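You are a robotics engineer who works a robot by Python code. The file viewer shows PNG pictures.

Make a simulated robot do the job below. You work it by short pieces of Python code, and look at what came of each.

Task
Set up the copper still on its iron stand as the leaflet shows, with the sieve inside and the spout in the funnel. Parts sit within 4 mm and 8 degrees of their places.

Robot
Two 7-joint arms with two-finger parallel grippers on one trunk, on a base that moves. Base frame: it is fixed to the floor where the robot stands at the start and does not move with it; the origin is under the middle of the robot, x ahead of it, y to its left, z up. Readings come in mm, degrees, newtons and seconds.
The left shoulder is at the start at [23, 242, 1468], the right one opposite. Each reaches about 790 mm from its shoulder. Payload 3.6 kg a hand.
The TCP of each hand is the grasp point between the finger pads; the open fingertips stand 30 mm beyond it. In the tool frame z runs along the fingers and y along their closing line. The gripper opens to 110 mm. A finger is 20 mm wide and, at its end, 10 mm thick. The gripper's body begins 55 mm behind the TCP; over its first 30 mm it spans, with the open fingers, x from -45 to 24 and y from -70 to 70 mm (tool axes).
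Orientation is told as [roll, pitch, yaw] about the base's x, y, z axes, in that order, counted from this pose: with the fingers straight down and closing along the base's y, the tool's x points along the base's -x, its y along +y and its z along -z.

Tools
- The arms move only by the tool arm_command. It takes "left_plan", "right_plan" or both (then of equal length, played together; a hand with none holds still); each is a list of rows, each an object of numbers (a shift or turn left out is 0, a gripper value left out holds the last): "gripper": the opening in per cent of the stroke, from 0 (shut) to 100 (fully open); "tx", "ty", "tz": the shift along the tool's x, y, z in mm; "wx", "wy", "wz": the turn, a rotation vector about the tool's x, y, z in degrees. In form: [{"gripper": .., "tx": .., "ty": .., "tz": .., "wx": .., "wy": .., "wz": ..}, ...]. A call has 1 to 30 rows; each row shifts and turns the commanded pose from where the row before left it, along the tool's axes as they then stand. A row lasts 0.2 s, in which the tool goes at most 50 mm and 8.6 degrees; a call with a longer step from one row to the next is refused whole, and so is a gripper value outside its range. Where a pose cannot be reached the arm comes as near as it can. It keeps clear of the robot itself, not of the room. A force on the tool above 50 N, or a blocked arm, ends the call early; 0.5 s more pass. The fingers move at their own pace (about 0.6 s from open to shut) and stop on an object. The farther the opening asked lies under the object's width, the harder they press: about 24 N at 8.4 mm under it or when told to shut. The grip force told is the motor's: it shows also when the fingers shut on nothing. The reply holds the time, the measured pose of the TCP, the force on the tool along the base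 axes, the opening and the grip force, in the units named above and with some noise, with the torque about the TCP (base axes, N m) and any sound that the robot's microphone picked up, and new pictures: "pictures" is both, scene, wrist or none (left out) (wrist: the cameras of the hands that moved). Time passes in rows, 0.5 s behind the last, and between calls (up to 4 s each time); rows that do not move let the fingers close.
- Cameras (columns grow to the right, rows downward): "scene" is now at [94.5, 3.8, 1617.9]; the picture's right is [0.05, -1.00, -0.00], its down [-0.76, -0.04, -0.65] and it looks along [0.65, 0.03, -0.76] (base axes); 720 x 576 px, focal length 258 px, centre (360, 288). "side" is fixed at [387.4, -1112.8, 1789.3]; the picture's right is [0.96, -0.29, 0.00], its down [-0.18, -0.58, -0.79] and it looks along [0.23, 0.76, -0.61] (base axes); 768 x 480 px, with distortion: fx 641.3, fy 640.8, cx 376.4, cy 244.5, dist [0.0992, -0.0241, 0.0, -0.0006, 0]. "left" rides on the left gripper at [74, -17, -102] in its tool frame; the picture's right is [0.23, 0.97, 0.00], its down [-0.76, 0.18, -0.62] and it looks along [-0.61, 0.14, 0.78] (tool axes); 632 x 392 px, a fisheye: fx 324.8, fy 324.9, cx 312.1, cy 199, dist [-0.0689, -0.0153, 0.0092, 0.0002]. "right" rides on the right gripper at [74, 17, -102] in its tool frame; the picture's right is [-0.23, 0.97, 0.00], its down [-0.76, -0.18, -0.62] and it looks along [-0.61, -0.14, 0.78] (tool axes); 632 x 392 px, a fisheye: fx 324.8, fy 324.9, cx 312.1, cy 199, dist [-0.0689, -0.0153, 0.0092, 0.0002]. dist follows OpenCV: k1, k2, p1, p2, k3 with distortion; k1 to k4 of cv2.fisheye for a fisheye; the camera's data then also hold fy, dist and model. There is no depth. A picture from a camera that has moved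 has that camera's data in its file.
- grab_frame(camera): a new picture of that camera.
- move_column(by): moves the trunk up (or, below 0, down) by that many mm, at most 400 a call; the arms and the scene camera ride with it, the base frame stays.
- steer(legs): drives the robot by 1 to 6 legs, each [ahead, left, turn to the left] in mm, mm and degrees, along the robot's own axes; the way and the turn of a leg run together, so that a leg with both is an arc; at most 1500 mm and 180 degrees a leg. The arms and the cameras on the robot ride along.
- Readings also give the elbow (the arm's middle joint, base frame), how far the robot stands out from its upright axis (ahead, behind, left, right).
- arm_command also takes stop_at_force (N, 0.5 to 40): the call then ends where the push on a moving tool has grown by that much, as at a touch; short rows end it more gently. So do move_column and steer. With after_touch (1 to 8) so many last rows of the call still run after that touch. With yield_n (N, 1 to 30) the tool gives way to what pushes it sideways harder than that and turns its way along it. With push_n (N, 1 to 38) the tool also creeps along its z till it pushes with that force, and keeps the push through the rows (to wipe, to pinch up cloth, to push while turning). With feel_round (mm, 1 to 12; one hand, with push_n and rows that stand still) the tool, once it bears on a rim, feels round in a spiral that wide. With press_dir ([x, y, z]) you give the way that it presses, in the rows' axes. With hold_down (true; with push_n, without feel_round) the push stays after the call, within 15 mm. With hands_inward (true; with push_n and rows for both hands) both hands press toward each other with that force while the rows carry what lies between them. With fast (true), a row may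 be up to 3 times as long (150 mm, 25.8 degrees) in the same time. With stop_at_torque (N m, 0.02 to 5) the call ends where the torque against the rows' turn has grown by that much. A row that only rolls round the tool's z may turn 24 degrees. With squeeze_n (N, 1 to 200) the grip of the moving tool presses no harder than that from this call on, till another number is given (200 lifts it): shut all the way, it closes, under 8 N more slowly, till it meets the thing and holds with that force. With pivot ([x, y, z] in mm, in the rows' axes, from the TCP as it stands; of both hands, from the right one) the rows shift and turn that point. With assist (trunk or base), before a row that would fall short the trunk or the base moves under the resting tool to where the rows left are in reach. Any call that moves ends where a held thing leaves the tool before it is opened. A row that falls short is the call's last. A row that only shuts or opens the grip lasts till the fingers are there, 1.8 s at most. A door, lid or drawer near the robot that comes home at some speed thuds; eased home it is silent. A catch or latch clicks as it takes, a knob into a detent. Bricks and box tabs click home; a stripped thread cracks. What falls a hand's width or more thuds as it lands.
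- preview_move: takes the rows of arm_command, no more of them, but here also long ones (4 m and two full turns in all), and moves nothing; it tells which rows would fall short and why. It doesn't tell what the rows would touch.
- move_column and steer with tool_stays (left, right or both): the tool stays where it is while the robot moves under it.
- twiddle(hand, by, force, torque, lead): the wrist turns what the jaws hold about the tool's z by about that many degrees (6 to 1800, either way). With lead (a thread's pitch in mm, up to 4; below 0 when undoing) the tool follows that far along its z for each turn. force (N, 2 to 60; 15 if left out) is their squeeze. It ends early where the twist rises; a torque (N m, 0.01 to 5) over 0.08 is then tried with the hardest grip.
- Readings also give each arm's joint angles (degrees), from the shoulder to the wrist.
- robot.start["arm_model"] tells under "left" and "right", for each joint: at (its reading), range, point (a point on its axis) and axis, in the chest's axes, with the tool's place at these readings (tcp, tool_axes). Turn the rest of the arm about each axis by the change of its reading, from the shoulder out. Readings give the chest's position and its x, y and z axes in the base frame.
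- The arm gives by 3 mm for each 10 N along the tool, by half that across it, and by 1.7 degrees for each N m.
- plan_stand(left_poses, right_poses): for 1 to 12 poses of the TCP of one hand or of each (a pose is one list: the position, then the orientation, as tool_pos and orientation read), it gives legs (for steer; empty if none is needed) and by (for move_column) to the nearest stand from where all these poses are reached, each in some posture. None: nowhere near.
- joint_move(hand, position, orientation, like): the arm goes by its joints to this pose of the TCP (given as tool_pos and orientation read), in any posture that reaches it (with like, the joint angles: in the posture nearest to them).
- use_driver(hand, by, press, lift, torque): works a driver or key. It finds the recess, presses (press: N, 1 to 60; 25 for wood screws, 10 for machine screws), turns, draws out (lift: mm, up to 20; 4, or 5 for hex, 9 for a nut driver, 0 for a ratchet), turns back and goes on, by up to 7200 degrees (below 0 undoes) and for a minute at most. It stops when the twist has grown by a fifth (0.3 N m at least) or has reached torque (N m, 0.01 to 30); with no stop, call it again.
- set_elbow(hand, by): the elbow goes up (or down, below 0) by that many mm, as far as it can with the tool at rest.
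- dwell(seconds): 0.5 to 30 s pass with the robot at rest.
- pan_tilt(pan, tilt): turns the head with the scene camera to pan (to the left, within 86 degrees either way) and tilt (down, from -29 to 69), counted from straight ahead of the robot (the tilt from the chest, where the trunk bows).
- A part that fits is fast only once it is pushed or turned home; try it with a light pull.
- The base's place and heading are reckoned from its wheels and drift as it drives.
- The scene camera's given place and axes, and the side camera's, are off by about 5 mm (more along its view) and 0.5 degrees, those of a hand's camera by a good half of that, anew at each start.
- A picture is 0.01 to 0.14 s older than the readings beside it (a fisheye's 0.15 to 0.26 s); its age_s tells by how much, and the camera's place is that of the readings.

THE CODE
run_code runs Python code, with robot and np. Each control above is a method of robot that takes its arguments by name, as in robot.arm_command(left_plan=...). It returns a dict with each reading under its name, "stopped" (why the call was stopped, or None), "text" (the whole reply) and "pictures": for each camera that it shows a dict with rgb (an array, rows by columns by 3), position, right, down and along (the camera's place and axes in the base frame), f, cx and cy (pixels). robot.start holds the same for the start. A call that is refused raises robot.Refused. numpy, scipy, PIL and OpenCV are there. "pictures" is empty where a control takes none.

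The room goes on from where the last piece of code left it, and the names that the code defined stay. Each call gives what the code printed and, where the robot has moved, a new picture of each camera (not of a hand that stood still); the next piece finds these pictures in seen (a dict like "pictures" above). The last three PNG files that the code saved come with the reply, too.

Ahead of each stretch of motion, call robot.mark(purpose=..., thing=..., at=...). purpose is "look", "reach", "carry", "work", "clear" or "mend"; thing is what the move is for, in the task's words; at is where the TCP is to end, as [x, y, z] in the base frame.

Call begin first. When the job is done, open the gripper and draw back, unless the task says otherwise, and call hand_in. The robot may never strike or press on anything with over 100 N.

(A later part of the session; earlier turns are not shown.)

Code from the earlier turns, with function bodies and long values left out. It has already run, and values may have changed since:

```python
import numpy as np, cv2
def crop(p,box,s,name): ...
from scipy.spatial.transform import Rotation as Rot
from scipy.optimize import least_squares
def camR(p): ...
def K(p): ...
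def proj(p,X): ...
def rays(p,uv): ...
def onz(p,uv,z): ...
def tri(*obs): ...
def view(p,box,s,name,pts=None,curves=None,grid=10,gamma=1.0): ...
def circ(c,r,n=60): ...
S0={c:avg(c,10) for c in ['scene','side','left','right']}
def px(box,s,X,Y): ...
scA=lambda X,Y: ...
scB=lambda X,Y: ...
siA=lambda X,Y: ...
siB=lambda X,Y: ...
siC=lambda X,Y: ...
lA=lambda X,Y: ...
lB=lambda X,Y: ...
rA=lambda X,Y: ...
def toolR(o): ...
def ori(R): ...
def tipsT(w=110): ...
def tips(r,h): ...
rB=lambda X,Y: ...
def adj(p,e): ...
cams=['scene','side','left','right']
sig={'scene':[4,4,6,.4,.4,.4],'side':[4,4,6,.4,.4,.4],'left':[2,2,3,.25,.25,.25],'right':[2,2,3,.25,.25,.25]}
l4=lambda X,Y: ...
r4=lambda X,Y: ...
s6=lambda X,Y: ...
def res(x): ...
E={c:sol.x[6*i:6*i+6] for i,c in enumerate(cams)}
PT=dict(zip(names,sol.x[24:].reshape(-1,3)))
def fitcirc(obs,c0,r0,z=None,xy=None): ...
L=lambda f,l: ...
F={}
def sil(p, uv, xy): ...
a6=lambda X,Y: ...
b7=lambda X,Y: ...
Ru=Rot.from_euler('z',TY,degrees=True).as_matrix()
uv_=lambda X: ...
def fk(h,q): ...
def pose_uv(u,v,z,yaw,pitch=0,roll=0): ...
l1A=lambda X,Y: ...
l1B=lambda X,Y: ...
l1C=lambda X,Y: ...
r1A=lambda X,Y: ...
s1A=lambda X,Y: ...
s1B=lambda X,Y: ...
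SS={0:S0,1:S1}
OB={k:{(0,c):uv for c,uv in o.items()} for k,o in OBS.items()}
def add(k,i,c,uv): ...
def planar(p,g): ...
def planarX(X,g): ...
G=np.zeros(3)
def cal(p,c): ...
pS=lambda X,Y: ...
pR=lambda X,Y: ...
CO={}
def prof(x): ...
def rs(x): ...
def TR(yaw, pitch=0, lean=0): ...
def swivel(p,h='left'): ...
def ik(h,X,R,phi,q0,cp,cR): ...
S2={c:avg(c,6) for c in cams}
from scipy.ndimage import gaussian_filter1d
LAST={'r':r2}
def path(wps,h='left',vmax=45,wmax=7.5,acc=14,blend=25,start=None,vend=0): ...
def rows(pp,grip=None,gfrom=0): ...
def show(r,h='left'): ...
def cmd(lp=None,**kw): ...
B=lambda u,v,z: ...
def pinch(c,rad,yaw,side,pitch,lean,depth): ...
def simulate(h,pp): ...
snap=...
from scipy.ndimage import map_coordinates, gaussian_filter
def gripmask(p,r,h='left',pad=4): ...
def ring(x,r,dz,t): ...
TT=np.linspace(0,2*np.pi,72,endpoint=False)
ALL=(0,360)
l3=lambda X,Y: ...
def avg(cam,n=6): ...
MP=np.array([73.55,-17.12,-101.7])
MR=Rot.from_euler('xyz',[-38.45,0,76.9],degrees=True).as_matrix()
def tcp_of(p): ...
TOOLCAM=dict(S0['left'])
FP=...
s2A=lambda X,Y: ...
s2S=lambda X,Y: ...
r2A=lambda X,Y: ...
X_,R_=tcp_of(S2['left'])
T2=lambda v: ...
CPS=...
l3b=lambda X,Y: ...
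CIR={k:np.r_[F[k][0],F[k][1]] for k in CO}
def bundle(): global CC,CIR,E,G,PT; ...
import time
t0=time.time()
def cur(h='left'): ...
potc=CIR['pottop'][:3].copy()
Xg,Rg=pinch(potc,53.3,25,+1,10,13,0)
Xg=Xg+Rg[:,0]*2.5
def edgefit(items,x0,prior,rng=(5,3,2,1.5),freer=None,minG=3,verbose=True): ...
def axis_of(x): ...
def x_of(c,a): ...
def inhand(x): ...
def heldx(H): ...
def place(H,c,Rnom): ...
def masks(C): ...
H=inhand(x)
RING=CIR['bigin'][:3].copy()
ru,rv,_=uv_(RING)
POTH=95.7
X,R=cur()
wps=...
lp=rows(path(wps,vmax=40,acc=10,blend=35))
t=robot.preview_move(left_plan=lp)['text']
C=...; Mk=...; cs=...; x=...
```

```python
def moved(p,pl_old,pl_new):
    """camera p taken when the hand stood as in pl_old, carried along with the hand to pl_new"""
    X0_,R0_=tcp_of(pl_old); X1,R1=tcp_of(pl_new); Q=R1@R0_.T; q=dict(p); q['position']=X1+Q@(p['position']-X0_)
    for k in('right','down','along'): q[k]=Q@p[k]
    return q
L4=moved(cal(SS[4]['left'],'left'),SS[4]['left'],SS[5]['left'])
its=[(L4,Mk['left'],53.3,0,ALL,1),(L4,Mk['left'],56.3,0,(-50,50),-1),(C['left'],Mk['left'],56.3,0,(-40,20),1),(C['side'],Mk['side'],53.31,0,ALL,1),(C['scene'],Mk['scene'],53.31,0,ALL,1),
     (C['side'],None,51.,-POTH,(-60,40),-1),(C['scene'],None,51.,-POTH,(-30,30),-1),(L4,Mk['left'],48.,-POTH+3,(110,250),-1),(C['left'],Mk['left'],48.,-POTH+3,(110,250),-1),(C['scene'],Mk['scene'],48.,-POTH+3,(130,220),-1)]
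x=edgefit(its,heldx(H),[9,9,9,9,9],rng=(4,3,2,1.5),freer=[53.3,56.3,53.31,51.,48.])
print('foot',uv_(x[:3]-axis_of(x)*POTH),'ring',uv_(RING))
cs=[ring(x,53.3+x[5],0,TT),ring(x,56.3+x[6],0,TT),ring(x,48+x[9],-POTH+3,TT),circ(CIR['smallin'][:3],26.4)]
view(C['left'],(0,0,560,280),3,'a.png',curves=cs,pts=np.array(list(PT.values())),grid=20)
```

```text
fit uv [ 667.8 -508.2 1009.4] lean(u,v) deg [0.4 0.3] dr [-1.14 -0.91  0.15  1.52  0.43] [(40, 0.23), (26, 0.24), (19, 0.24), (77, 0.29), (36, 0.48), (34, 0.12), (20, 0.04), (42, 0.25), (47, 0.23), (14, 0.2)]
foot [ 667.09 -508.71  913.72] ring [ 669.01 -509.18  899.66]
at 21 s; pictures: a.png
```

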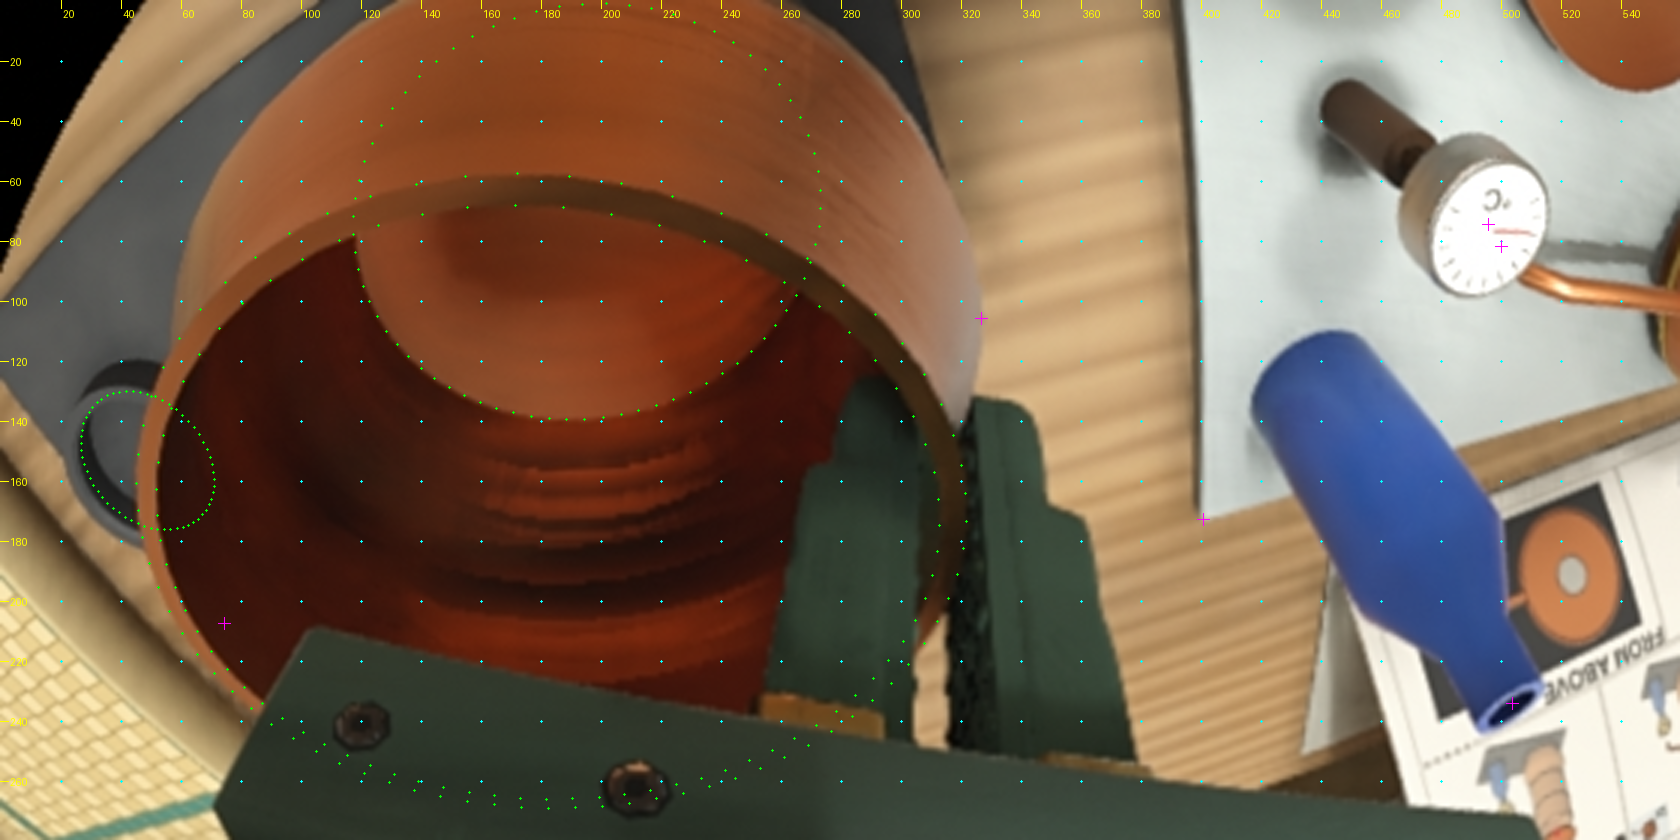

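```python
def steps(ds,dR=None):
    """rows for shifts given in table axes (u,v,z); dR (base) is applied in the first row"""
    X,R=cur(); Ps=[]; X2,R2=X.copy(),(R if dR is None else dR@R)
    for d in ds: X2=X2+B(*d); Ps.append((X2,R2))
    return rows(((X,R),Ps))
X,R=cur(); z0=X[2]
robot.mark(purpose='carry',thing='copper pot',at=list((X+B(1.7,-.5,-26)).round()))
r=cmd(steps([(1.0,-.3,-4),(0.7,-.2,-4),(0,0,-3)]+[(0,0,-2)]*6+[(0,0,-1.2)]*5),stop_at_force=4)
print('sank',z0-cur()[0][2])
C=snap(6); Mk=masks(C)
view(C['side'],(400,240,510,360),8,'b.png',curves=[circ(RING,53.7)],grid=0,gamma=0.7)
```

```text
t 23.6 stopped stopped in row 12 (left hand): the force on the tool changed by as much as was asked; the commanded pose now lies on the row's line, as far along as the tool got | uv [ 690.6 -458.9  982.7] ori [13.7, -9.1, -9.9] F [-1.1, 0.7, -3.8] M [0.18, 0.0, 0.0] w 6.8 gf 24.2 
  q [79.4, 6.7, -94.9, 85.4, 94.6, -107.2, 89.8] elbow [ 568. -210. 1211.] chest [369.4, -365.6, 1293.0] [343.8, -371.2, 17.3]
  >> left joints allow a turn about the tool's z of: [260.0, -80.0]
  >> stopped in row 12 (left hand): the force on the tool changed by as much as was asked; the commanded pose now lies on the row's line, as far along as the tool got
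sank 21.713792107414633
at 24 s; pictures: scene, left, side, b.png
```

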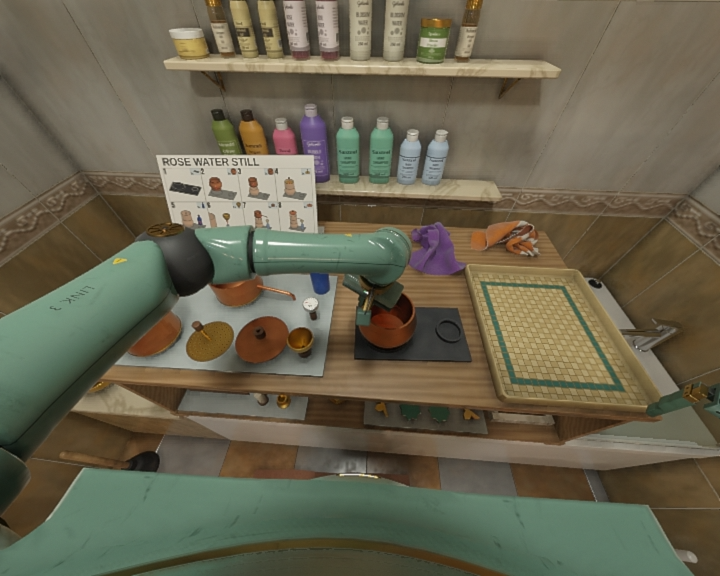

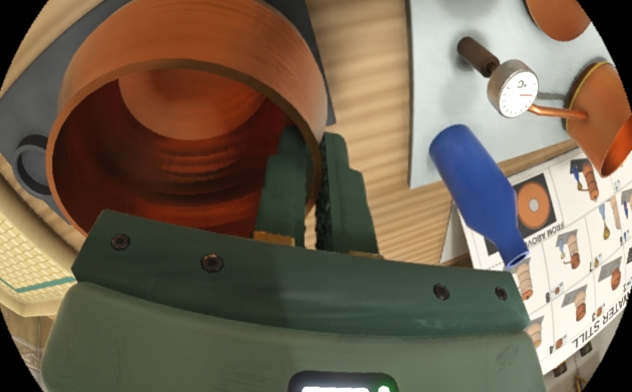

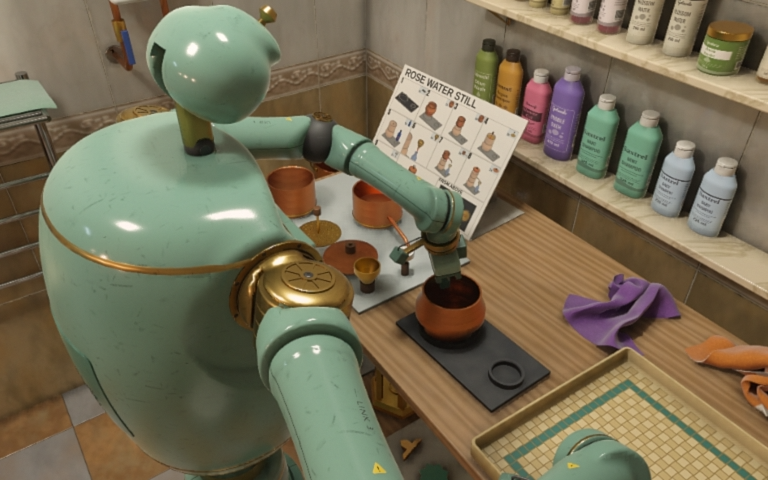

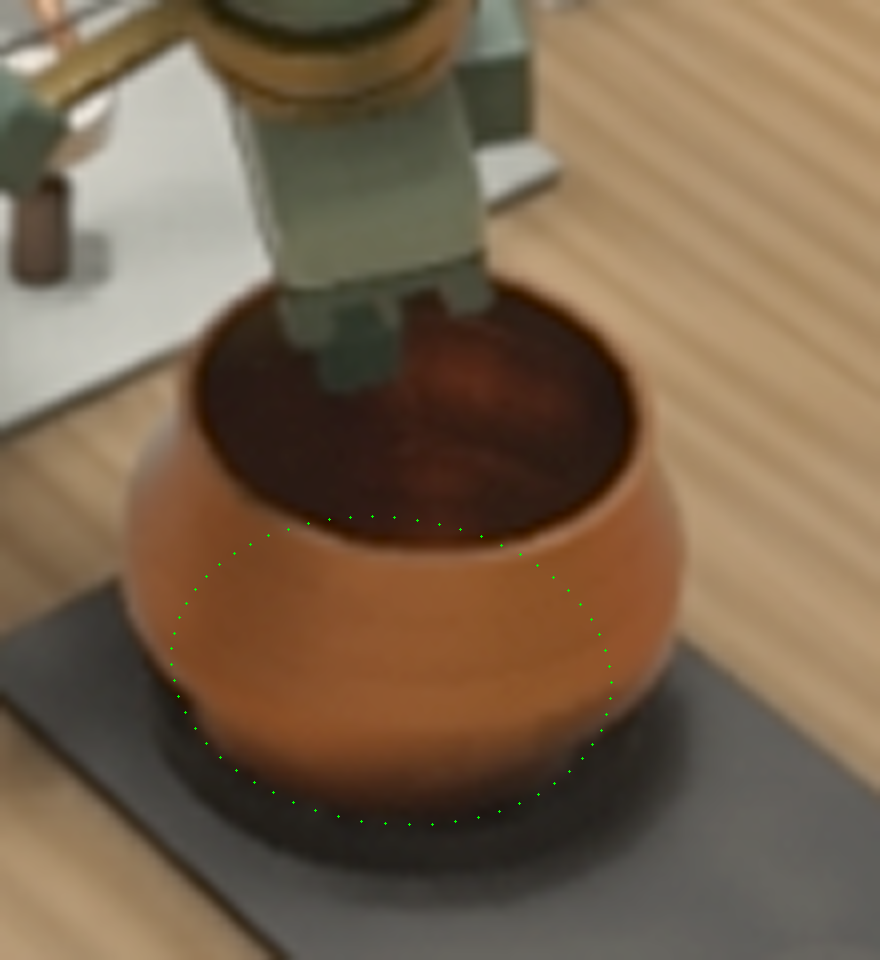

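```python
X,R=cur()
robot.mark(purpose='clear',thing='copper pot',at=list((X-R[:,2]*60).round()))
r=cmd([{'tz':0.5,'gripper':28/1.1},{'tx':0}])
C=snap(7); Mk=masks(C)
its=[(C['left'],Mk['left'],52.2,0,(40,320),1),(C['left'],Mk['left'],55.4,0,(-40,20),1),(C['side'],Mk['side'],53.31,0,ALL,1),(C['scene'],Mk['scene'],53.31,0,ALL,1),
     (C['left'],Mk['left'],48.4,-POTH+3,(110,250),-1)]
x=edgefit(its,np.r_[heldx(H)[:2],985,0,0],[9,9,9,9,9],rng=(6,4,3,2,1.5))
view(C['left'],(0,0,560,280),3,'a.png',curves=[ring(x,52.2,0,TT),ring(x,55.4,0,TT),ring(x,48.4,-POTH+3,TT)],pts=np.array(list(PT.values())),grid=20)
```

```text
t 24.3 stopped None | uv [ 689.4 -460.6  981.7] ori [13.7, -9.1, -9.9] F [0.4, 0.2, 0.1] M [-0.02, 0.05, 0.0] w 27.9 gf 0.0 
  q [79.3, 6.5, -94.9, 85.1, 94.5, -107.1, 89.6] elbow [ 567. -212. 1209.] chest [369.3, -365.7, 1293.0] [343.8, -371.2, 17.3]
  >> left joints allow a turn about the tool's z of: [260.0, -80.0]
fit uv [ 669.6 -508.9  987.2] lean(u,v) deg [-0.2  0.4] dr [] [(33, 0.22), (20, 0.24), (71, 0.45), (39, 0.45), (47, 0.24)]
at 24 s; pictures: scene, left, side, a.png
```

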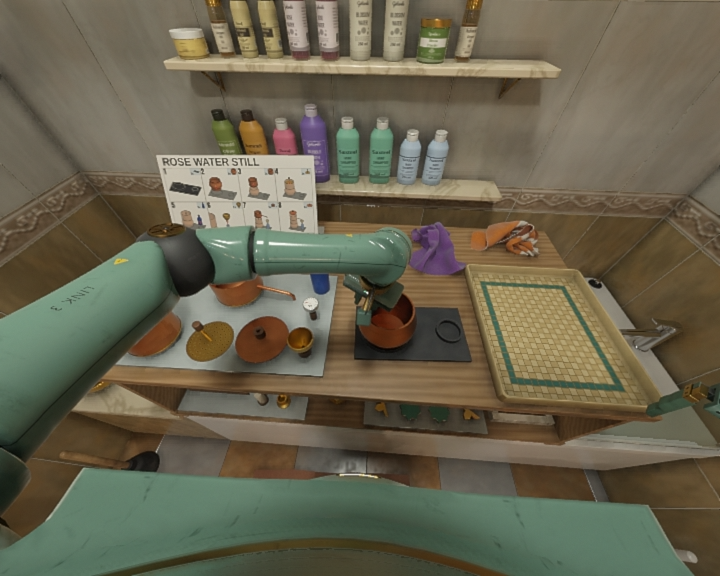

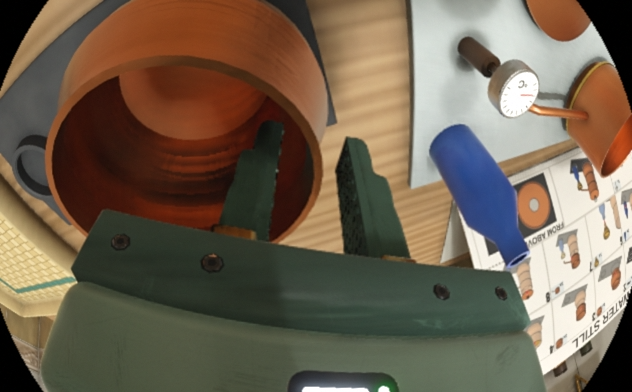

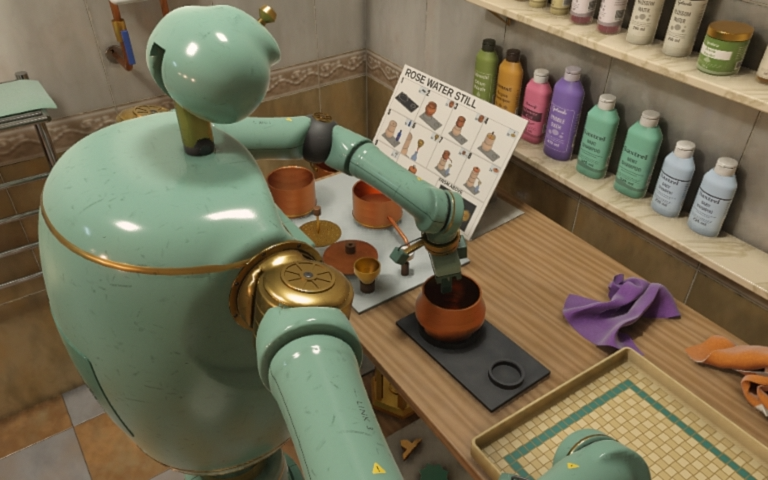

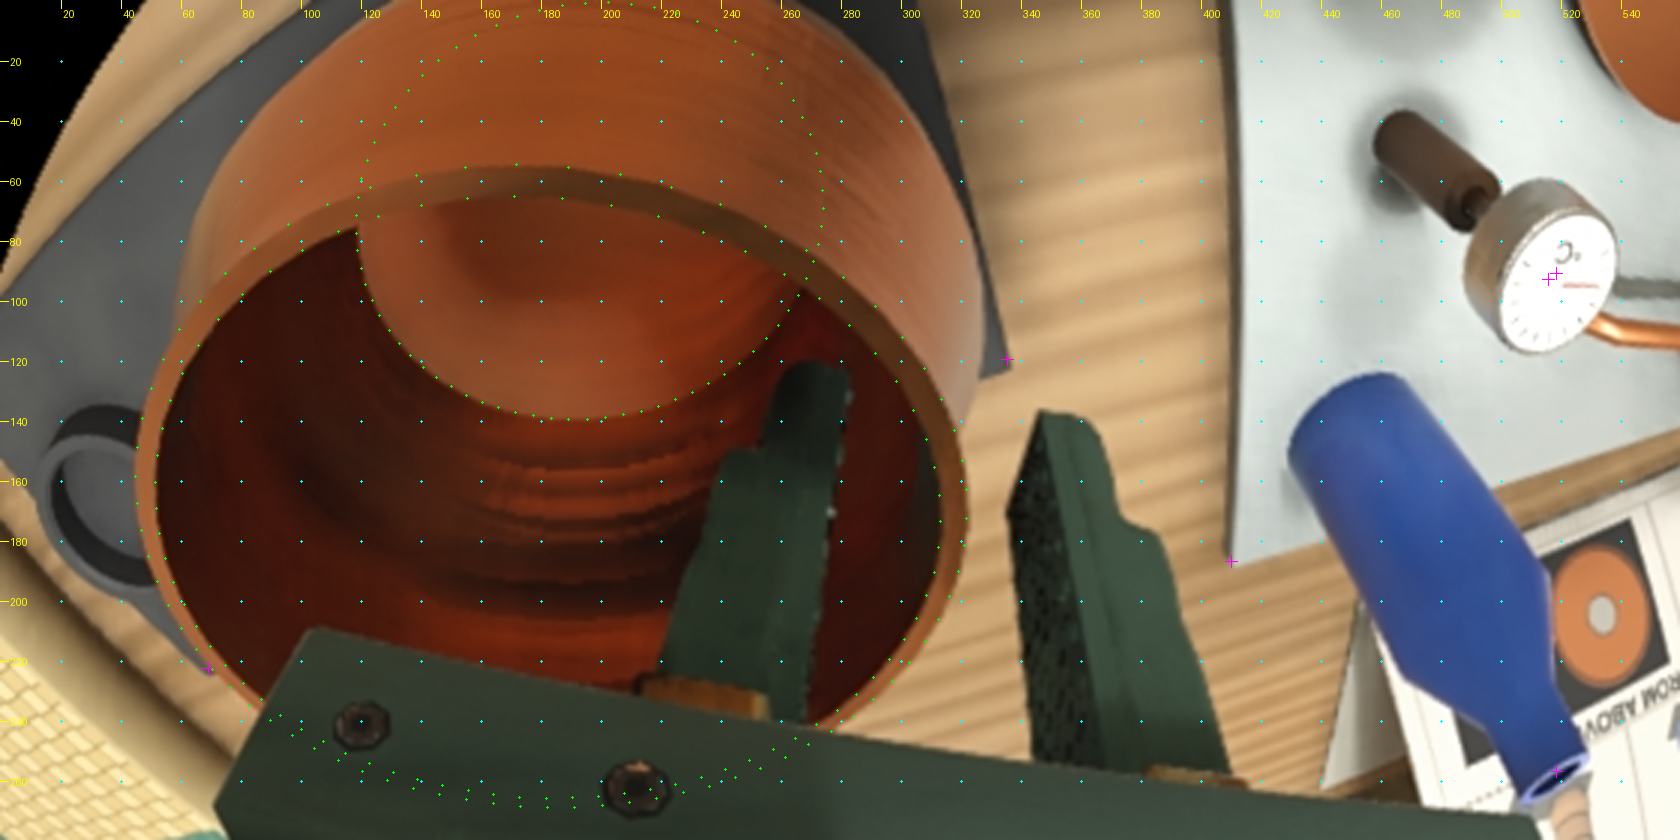

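```python
xpot_hand=x.copy()
def go(wps,purpose,thing,grip=None,gfrom=0,extra=(),kw=None,**pk):
    lp=rows(path(wps,**pk),grip=grip,gfrom=gfrom)+list(extra)
    t=robot.preview_move(left_plan=lp)['text']; print(len(lp),t)
    assert 'every row' in t
    robot.mark(purpose=purpose,thing=thing,at=[float(a) for a in wps[-1][0].round()])
    r=cmd(lp,**(kw or {})); X,R=cur(); print('aim',uv_(wps[-1][0]),'got',uv_(X),'rot err',np.degrees(Rot.from_matrix(R@wps[-1][1].T).as_rotvec())@Ru); return r
colc=CIR['coltop'][:3].copy()
Xg,Rg=pinch(colc,56.2,25,+1,0,0,5)
X,R=cur()
r=go([(X-R[:,2]*85,R),(Xg+[0,0,105],Rg),(Xg+[0,0,62],Rg)],'reach','copper column',blend=40)
C=snap(8); Mk=masks(C)
xpot=edgefit([(C['side'],None,53.3,0,ALL,1),(C['scene'],None,53.3,0,ALL,1)],np.r_[x[:3],0,0],[9,9,9,9,9],freer=[53.3])
view(C['left'],(60,0,440,250),4,'a.png',curves=[circ(colc,58.1),circ(colc,55.1)],grid=20)
view(C['side'],(400,240,510,360),8,'b.png',curves=[ring(xpot,53.3+xpot[5],0,TT)],grid=0,gamma=0.7)
view(C['scene'],(340,265,440,375),9,'c.png',curves=[ring(xpot,53.3+xpot[5],0,TT)],pts=np.array(list(PT.values())),grid=0,gamma=0.7)
```

```text
19 every row is in reach
t 28.5 stopped None | uv [ 604.    96.5 1027.6] ori [-0.1, 0.4, 42.2] F [0.0, 0.2, -0.3] M [0.02, 0.03, 0.01] w 27.9 gf 0.0 
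  q [79.1, 84.7, -87.1, 89.0, 117.1, -93.6, 57.4] elbow [ 322.   93. 1277.] chest [369.2, -365.3, 1292.5] [343.8, -371.2, 17.3]
  >> left joints allow a turn about the tool's z of: [230.0, -110.0]
aim [ 603.28   96.   1028.99] got [ 605.1    96.43 1028.19] rot err [-0.21  0.22 -0.22]
fit uv [ 669.9 -509.   985.2] lean(u,v) deg [ 0.7 -0.1] dr [-0.48] [(120, 0.19), (120, 0.18)]
at 29 s; pictures: scene, left, side, a.png, b.png, c.png
```

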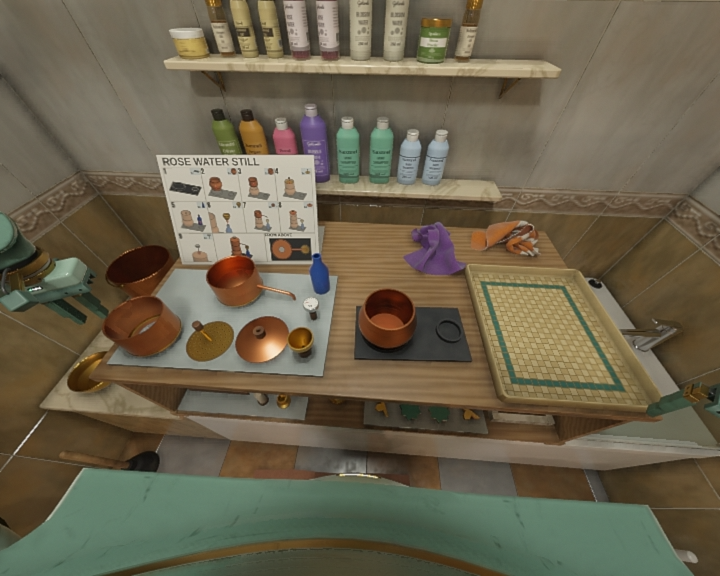

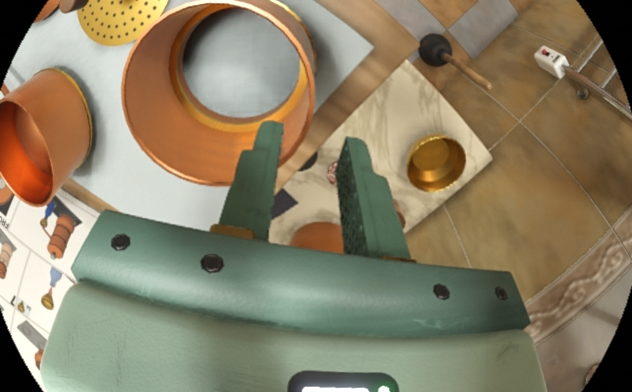

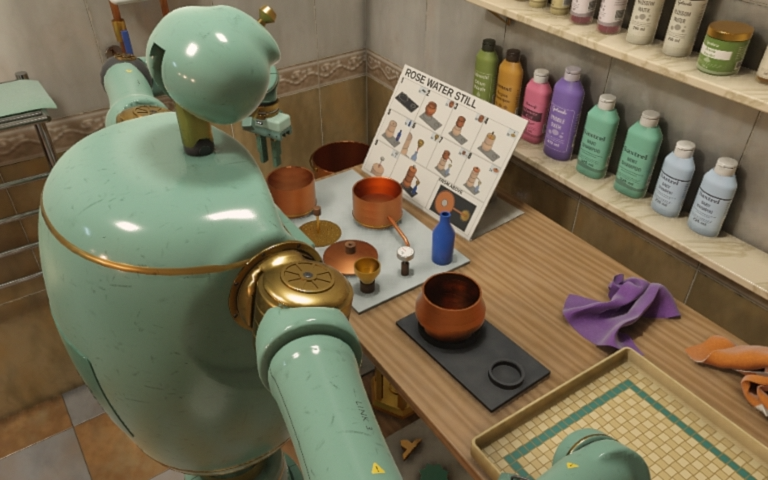

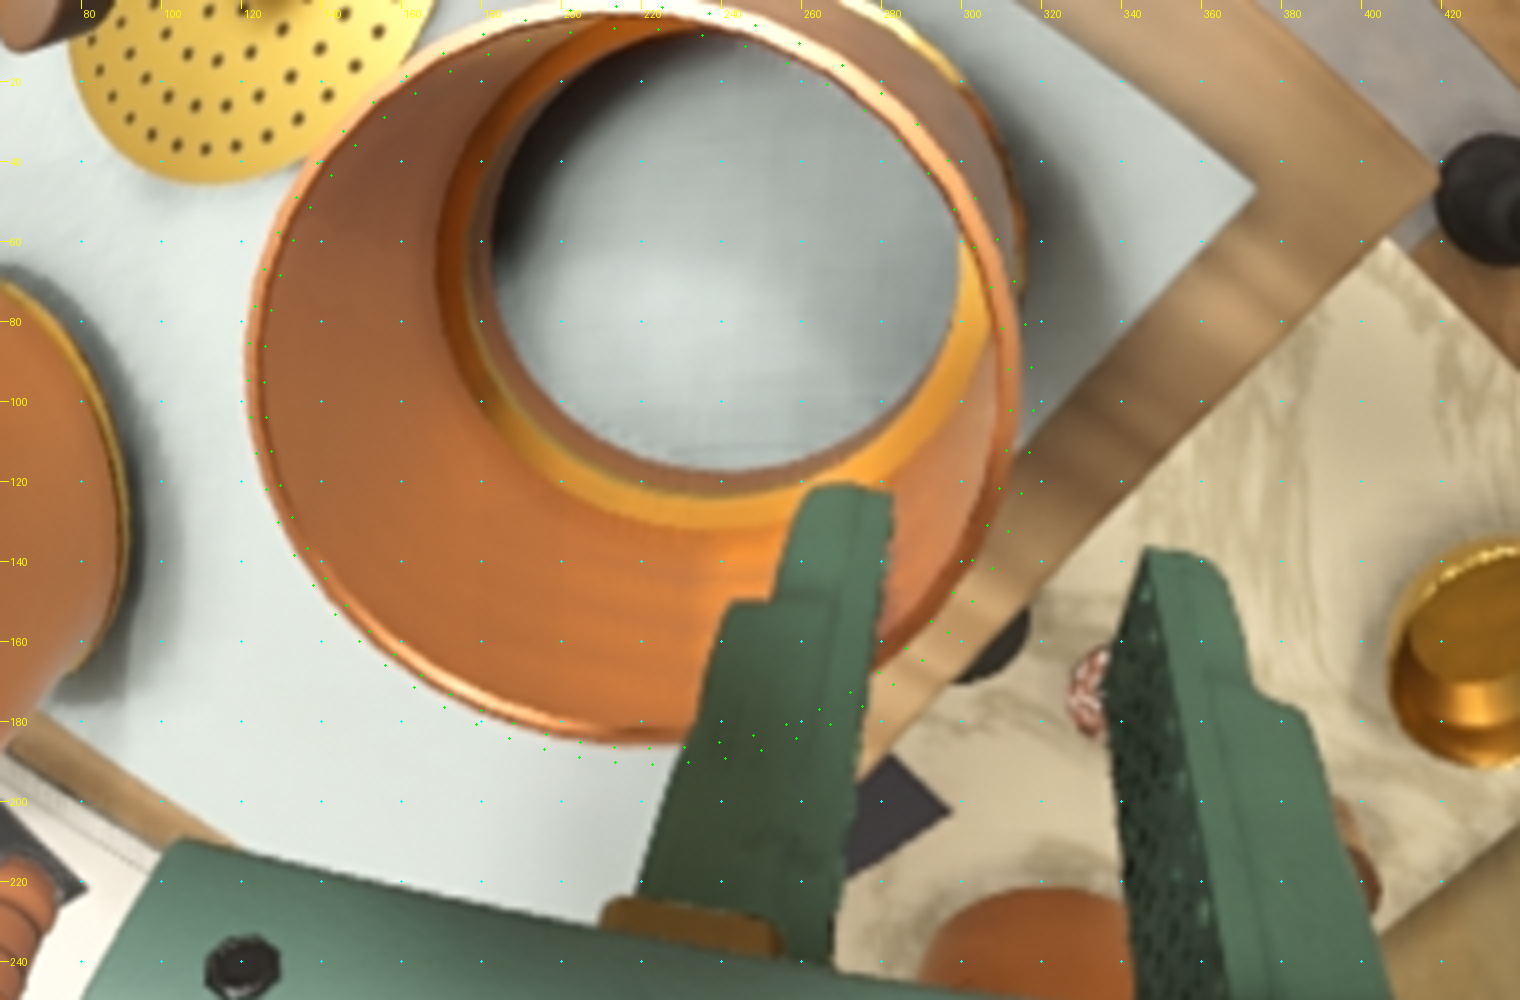

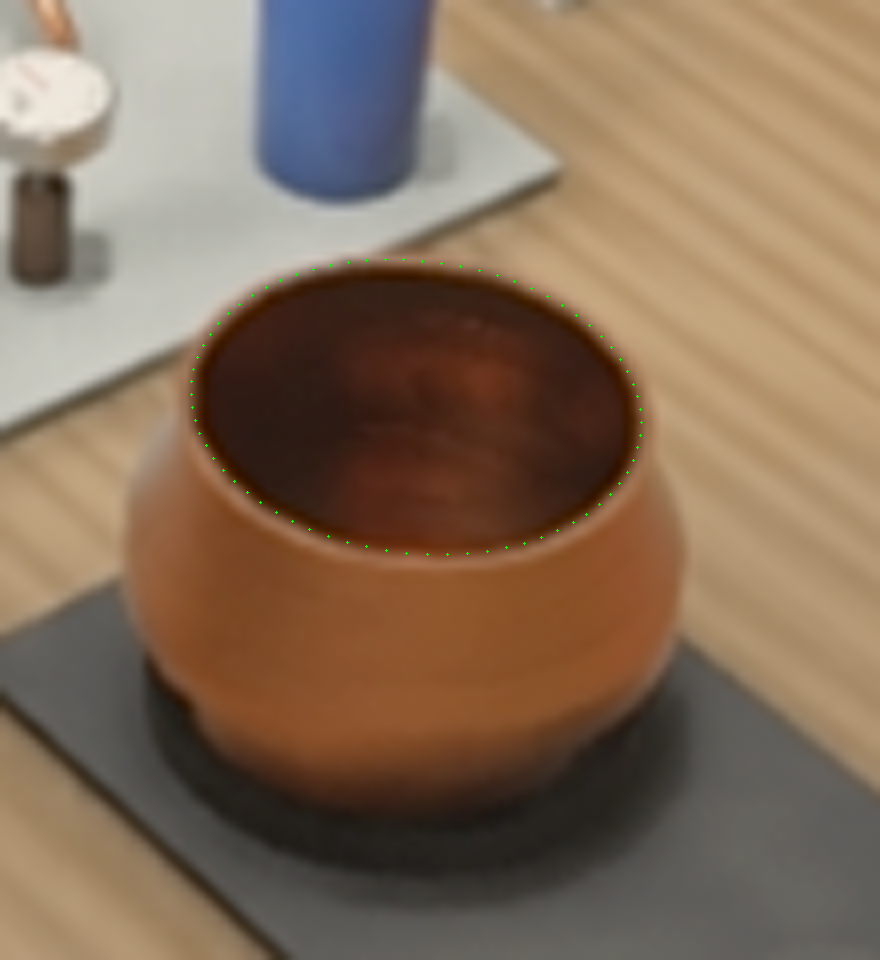

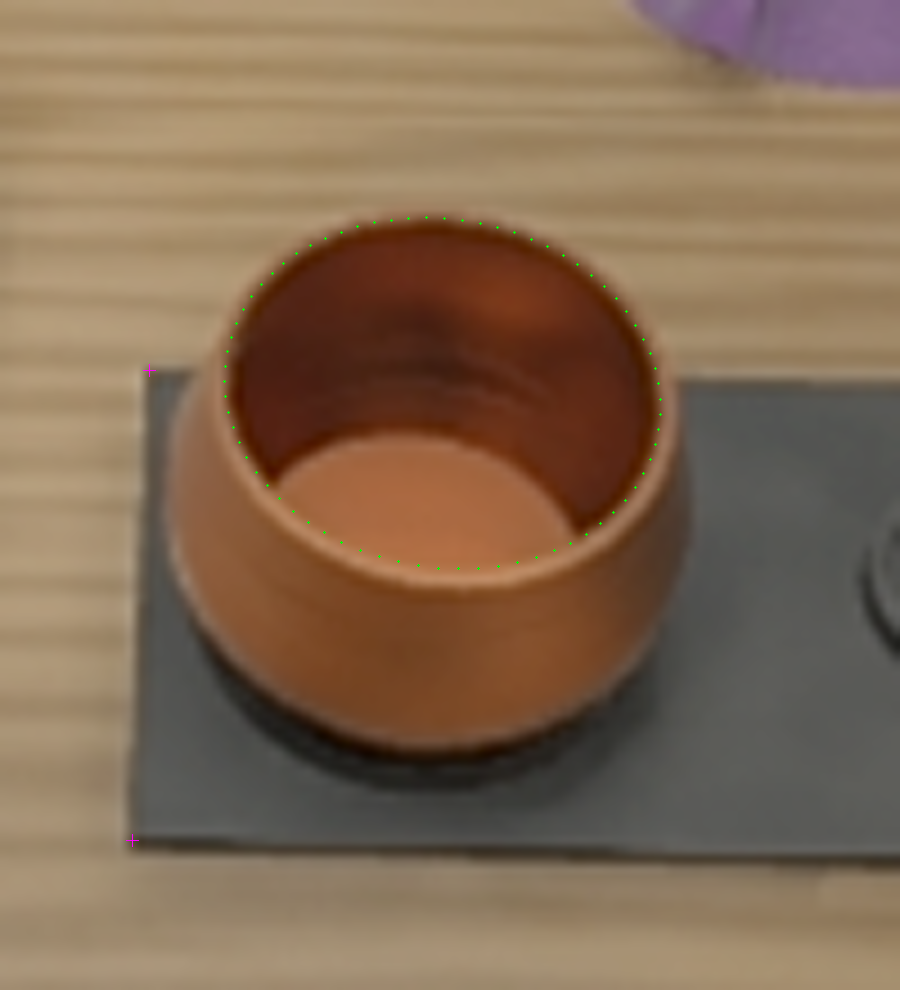

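```python
l8=lambda X,Y:px((60,0),4,X,Y)
print('matFL',uv_(onz(C['left'],l8(1257,189),886.3)),uv_(PT['matFL']))
GREY=[-0.7,0.3,0.7]
x=edgefit([(C['left'],Mk['left'],58.1,-1.,(60,300),GREY),(C['left'],Mk['left'],47.,-85.7,(90,290),[0.7,-0.3,-0.7])],np.r_[colc+B(-2,-2,0),0,0],[9,9,0.3,.01,.01],rng=(6,4,3,2,1.5),freer=[58.1,47.])
xy=x[:2]
print('ledge outer',fitcirc([(C['left'],L(l8,[(434,260),(700,528),(500,430),(600,508),(490,105),(780,523)]))],np.r_[xy,900],55,xy=xy))
print('ledge inner',fitcirc([(C['left'],L(l8,[(464,260),(710,498),(525,410),(610,477),(520,110),(790,490)]))],np.r_[xy,900],47,xy=xy))
print('flange',fitcirc([(C['left'],L(l8,[(1028,240),(975,95),(880,5)])),(CC[0,'left'],L(lA,[(586,410),(850,202),(680,260)])),(CC[1,'left'],L(l1B,[(680,510),(825,297),(735,355)]))],np.r_[xy,900],60))
view(C['left'],(60,0,440,250),4,'a.png',curves=[ring(x,58.1+x[5],-1,TT),ring(x,47+x[6],-85.7,TT)],grid=20)
```

```text
matFL [[552.79 117.02 886.3 ]] [552.22 118.99 886.29]
fit uv [626.   42.6 972. ] lean(u,v) deg [ 0. -0.] dr [-0.46  1.34] [(57, 0.23), (56, 0.23)]
ledge outer (array([585. , 226.8, 900.7]), np.float64(54.8), 0.41)
ledge inner (array([585. , 226.8, 896.1]), np.float64(50.1), 0.42)
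flange (array([584.9, 227.7, 898.1]), np.float64(59.5), 0.47)
at 29 s; pictures: a.png
```

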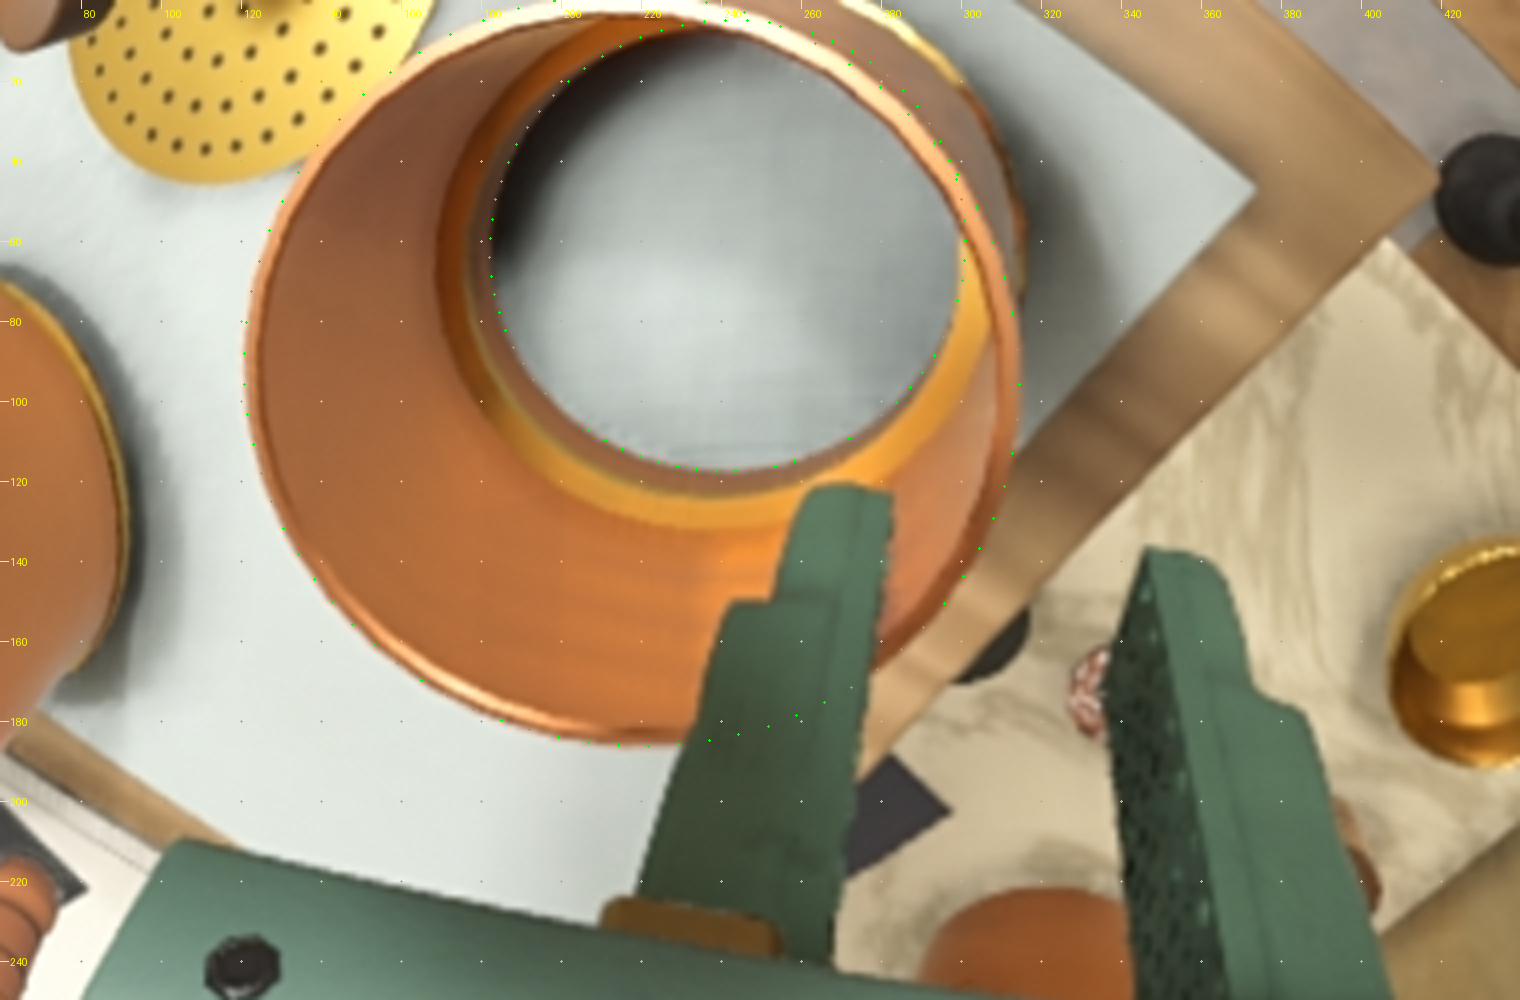

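```python
colc=x[:3].copy(); COLH=85.7
Xg,Rg=pinch(colc,55.9,25,+1,0,0,5)
r=go([(Xg,Rg)],'reach','copper column',extra=[{'tx':0},{'gripper':0},{'tx':0}],acc=10)
C=snap(9); Mk=masks(C)
COP=[0.7,-0.3,-0.7]
x=edgefit([(C['left'],Mk['left'],57.6,-1.,(40,320),GREY),(C['left'],Mk['left'],48.3,-COLH,(90,290),COP)],np.r_[colc,0,0],[9,9,9,9,9],rng=(9,6,4,3,2,1.5))
H=inhand(x); print(H)
view(C['left'],(0,0,460,280),3,'a.png',curves=[ring(x,57.6,-1,TT),ring(x,48.3,-COLH,TT),ring(x,54.8,-71.3,TT)],grid=20)
```

```text
8 every row is in reach
t 30.7 stopped None | uv [602.   93.4 967.2] ori [0.0, -0.2, 42.3] F [1.7, 0.3, 2.0] M [-0.08, 0.05, 0.05] w 2.8 gf 24.0 
  q [71.9, 82.2, -89.9, 86.8, 110.9, -80.4, 53.2] elbow [ 333.   89. 1264.] chest [369.3, -365.3, 1292.5] [343.8, -371.2, 17.3]
  >> left_mean force: [0.5, 0.32, 0.14]
  >> right_mean force: [0.31, -0.03, -0.12]
  >> left joints allow a turn about the tool's z of: [220.0, -120.0]
aim [602.36  93.23 967.02] got [601.79  92.78 966.09] rot err [ 0.05 -0.24  0.09]
fit uv [625.7  41.8 974.3] lean(u,v) deg [-0.  0.] dr [] [(23, 0.3), (56, 0.19)]
(array([ -0.05, -56.36,  -8.15]), array([-0., -0., -1.]))
at 31 s; pictures: scene, left, side, a.png
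```

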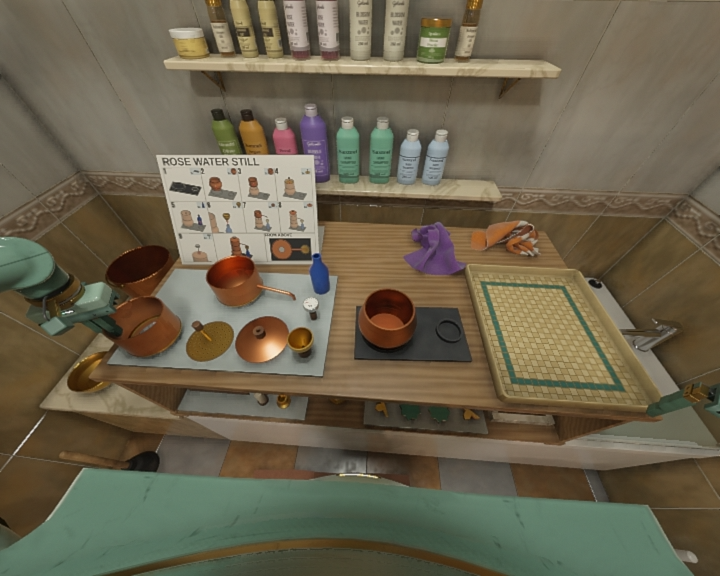

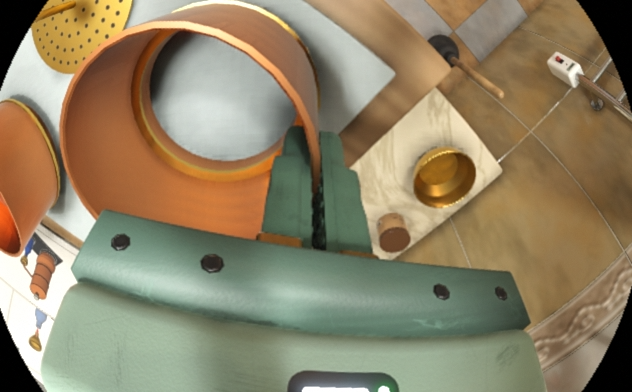

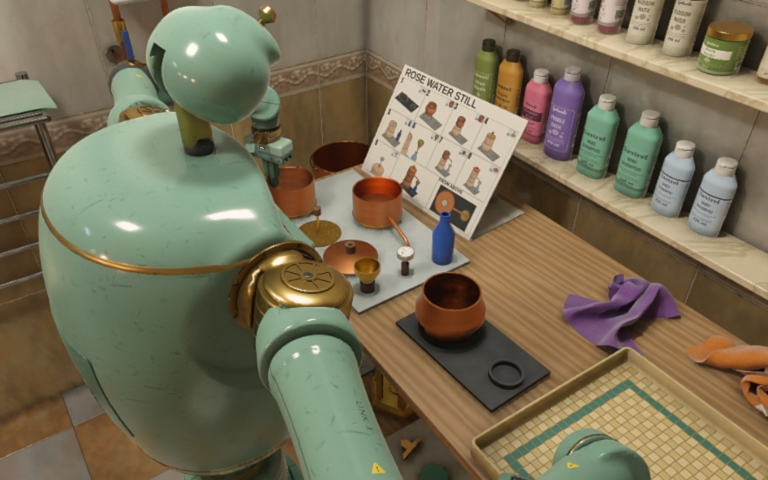

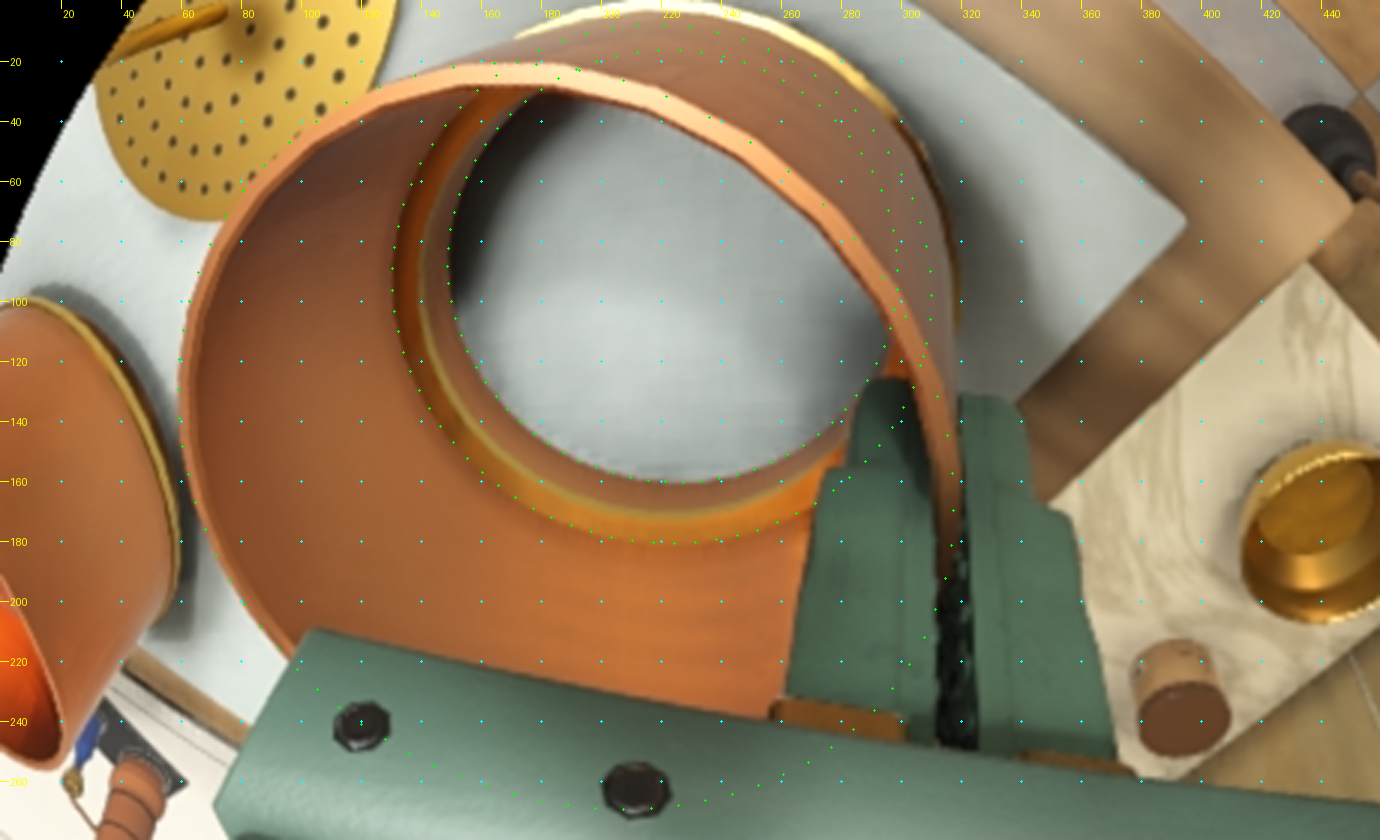

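```python
pu,pv,pz=669.8,-509.0,986.0
X,R=cur()
r=go([(X+[0,0,125],R),place(H,B(pu,pv,pz+50+COLH),TR(-25)),place(H,B(pu,pv,pz+12+COLH),TR(-25))],'carry','copper column',vmax=42,acc=10,blend=35)
C=snap(10); Mk=masks(C); xh=heldx(H)
cs=[ring(xh,57.6,-1,TT),ring(xh,48.3,-COLH,TT),ring(xh,54.8,-71.3,TT),circ(B(pu,pv,pz),52.5,120)]
view(C['left'],(40,0,360,240),4,'a.png',curves=cs,grid=20,gamma=0.7)
cs=[ring(xh,57.6,-1,TT),ring(xh,50.8,-COLH,TT),circ(B(pu,pv,pz),55.6)]
view(C['side'],(405,205,500,330),8,'b.png',curves=cs,grid=0,gamma=0.7)
view(C['scene'],(345,245,440,360),9,'c.png',curves=cs,grid=0,gamma=0.7)
```

```text
21 every row is in reach
t 35.3 stopped None | uv [ 693.3 -457.2 1075.3] ori [0.3, -0.2, -7.7] F [-0.6, -1.0, -3.1] M [0.14, -0.01, 0.02] w 2.8 gf 23.8 
  q [87.8, 9.7, -86.6, 81.7, 119.8, -111.6, 83.2] elbow [ 575. -195. 1264.] chest [370.2, -365.1, 1294.0] [343.8, -371.2, 17.3]
  >> left joints allow a turn about the tool's z of: [280.0, -130.0]
aim [ 693.6  -457.93 1075.49] got [ 695.84 -458.65 1075.6 ] rot err [ 0.31 -0.15  0.12]
at 35 s; pictures: scene, left, side, a.png, b.png, c.png
```

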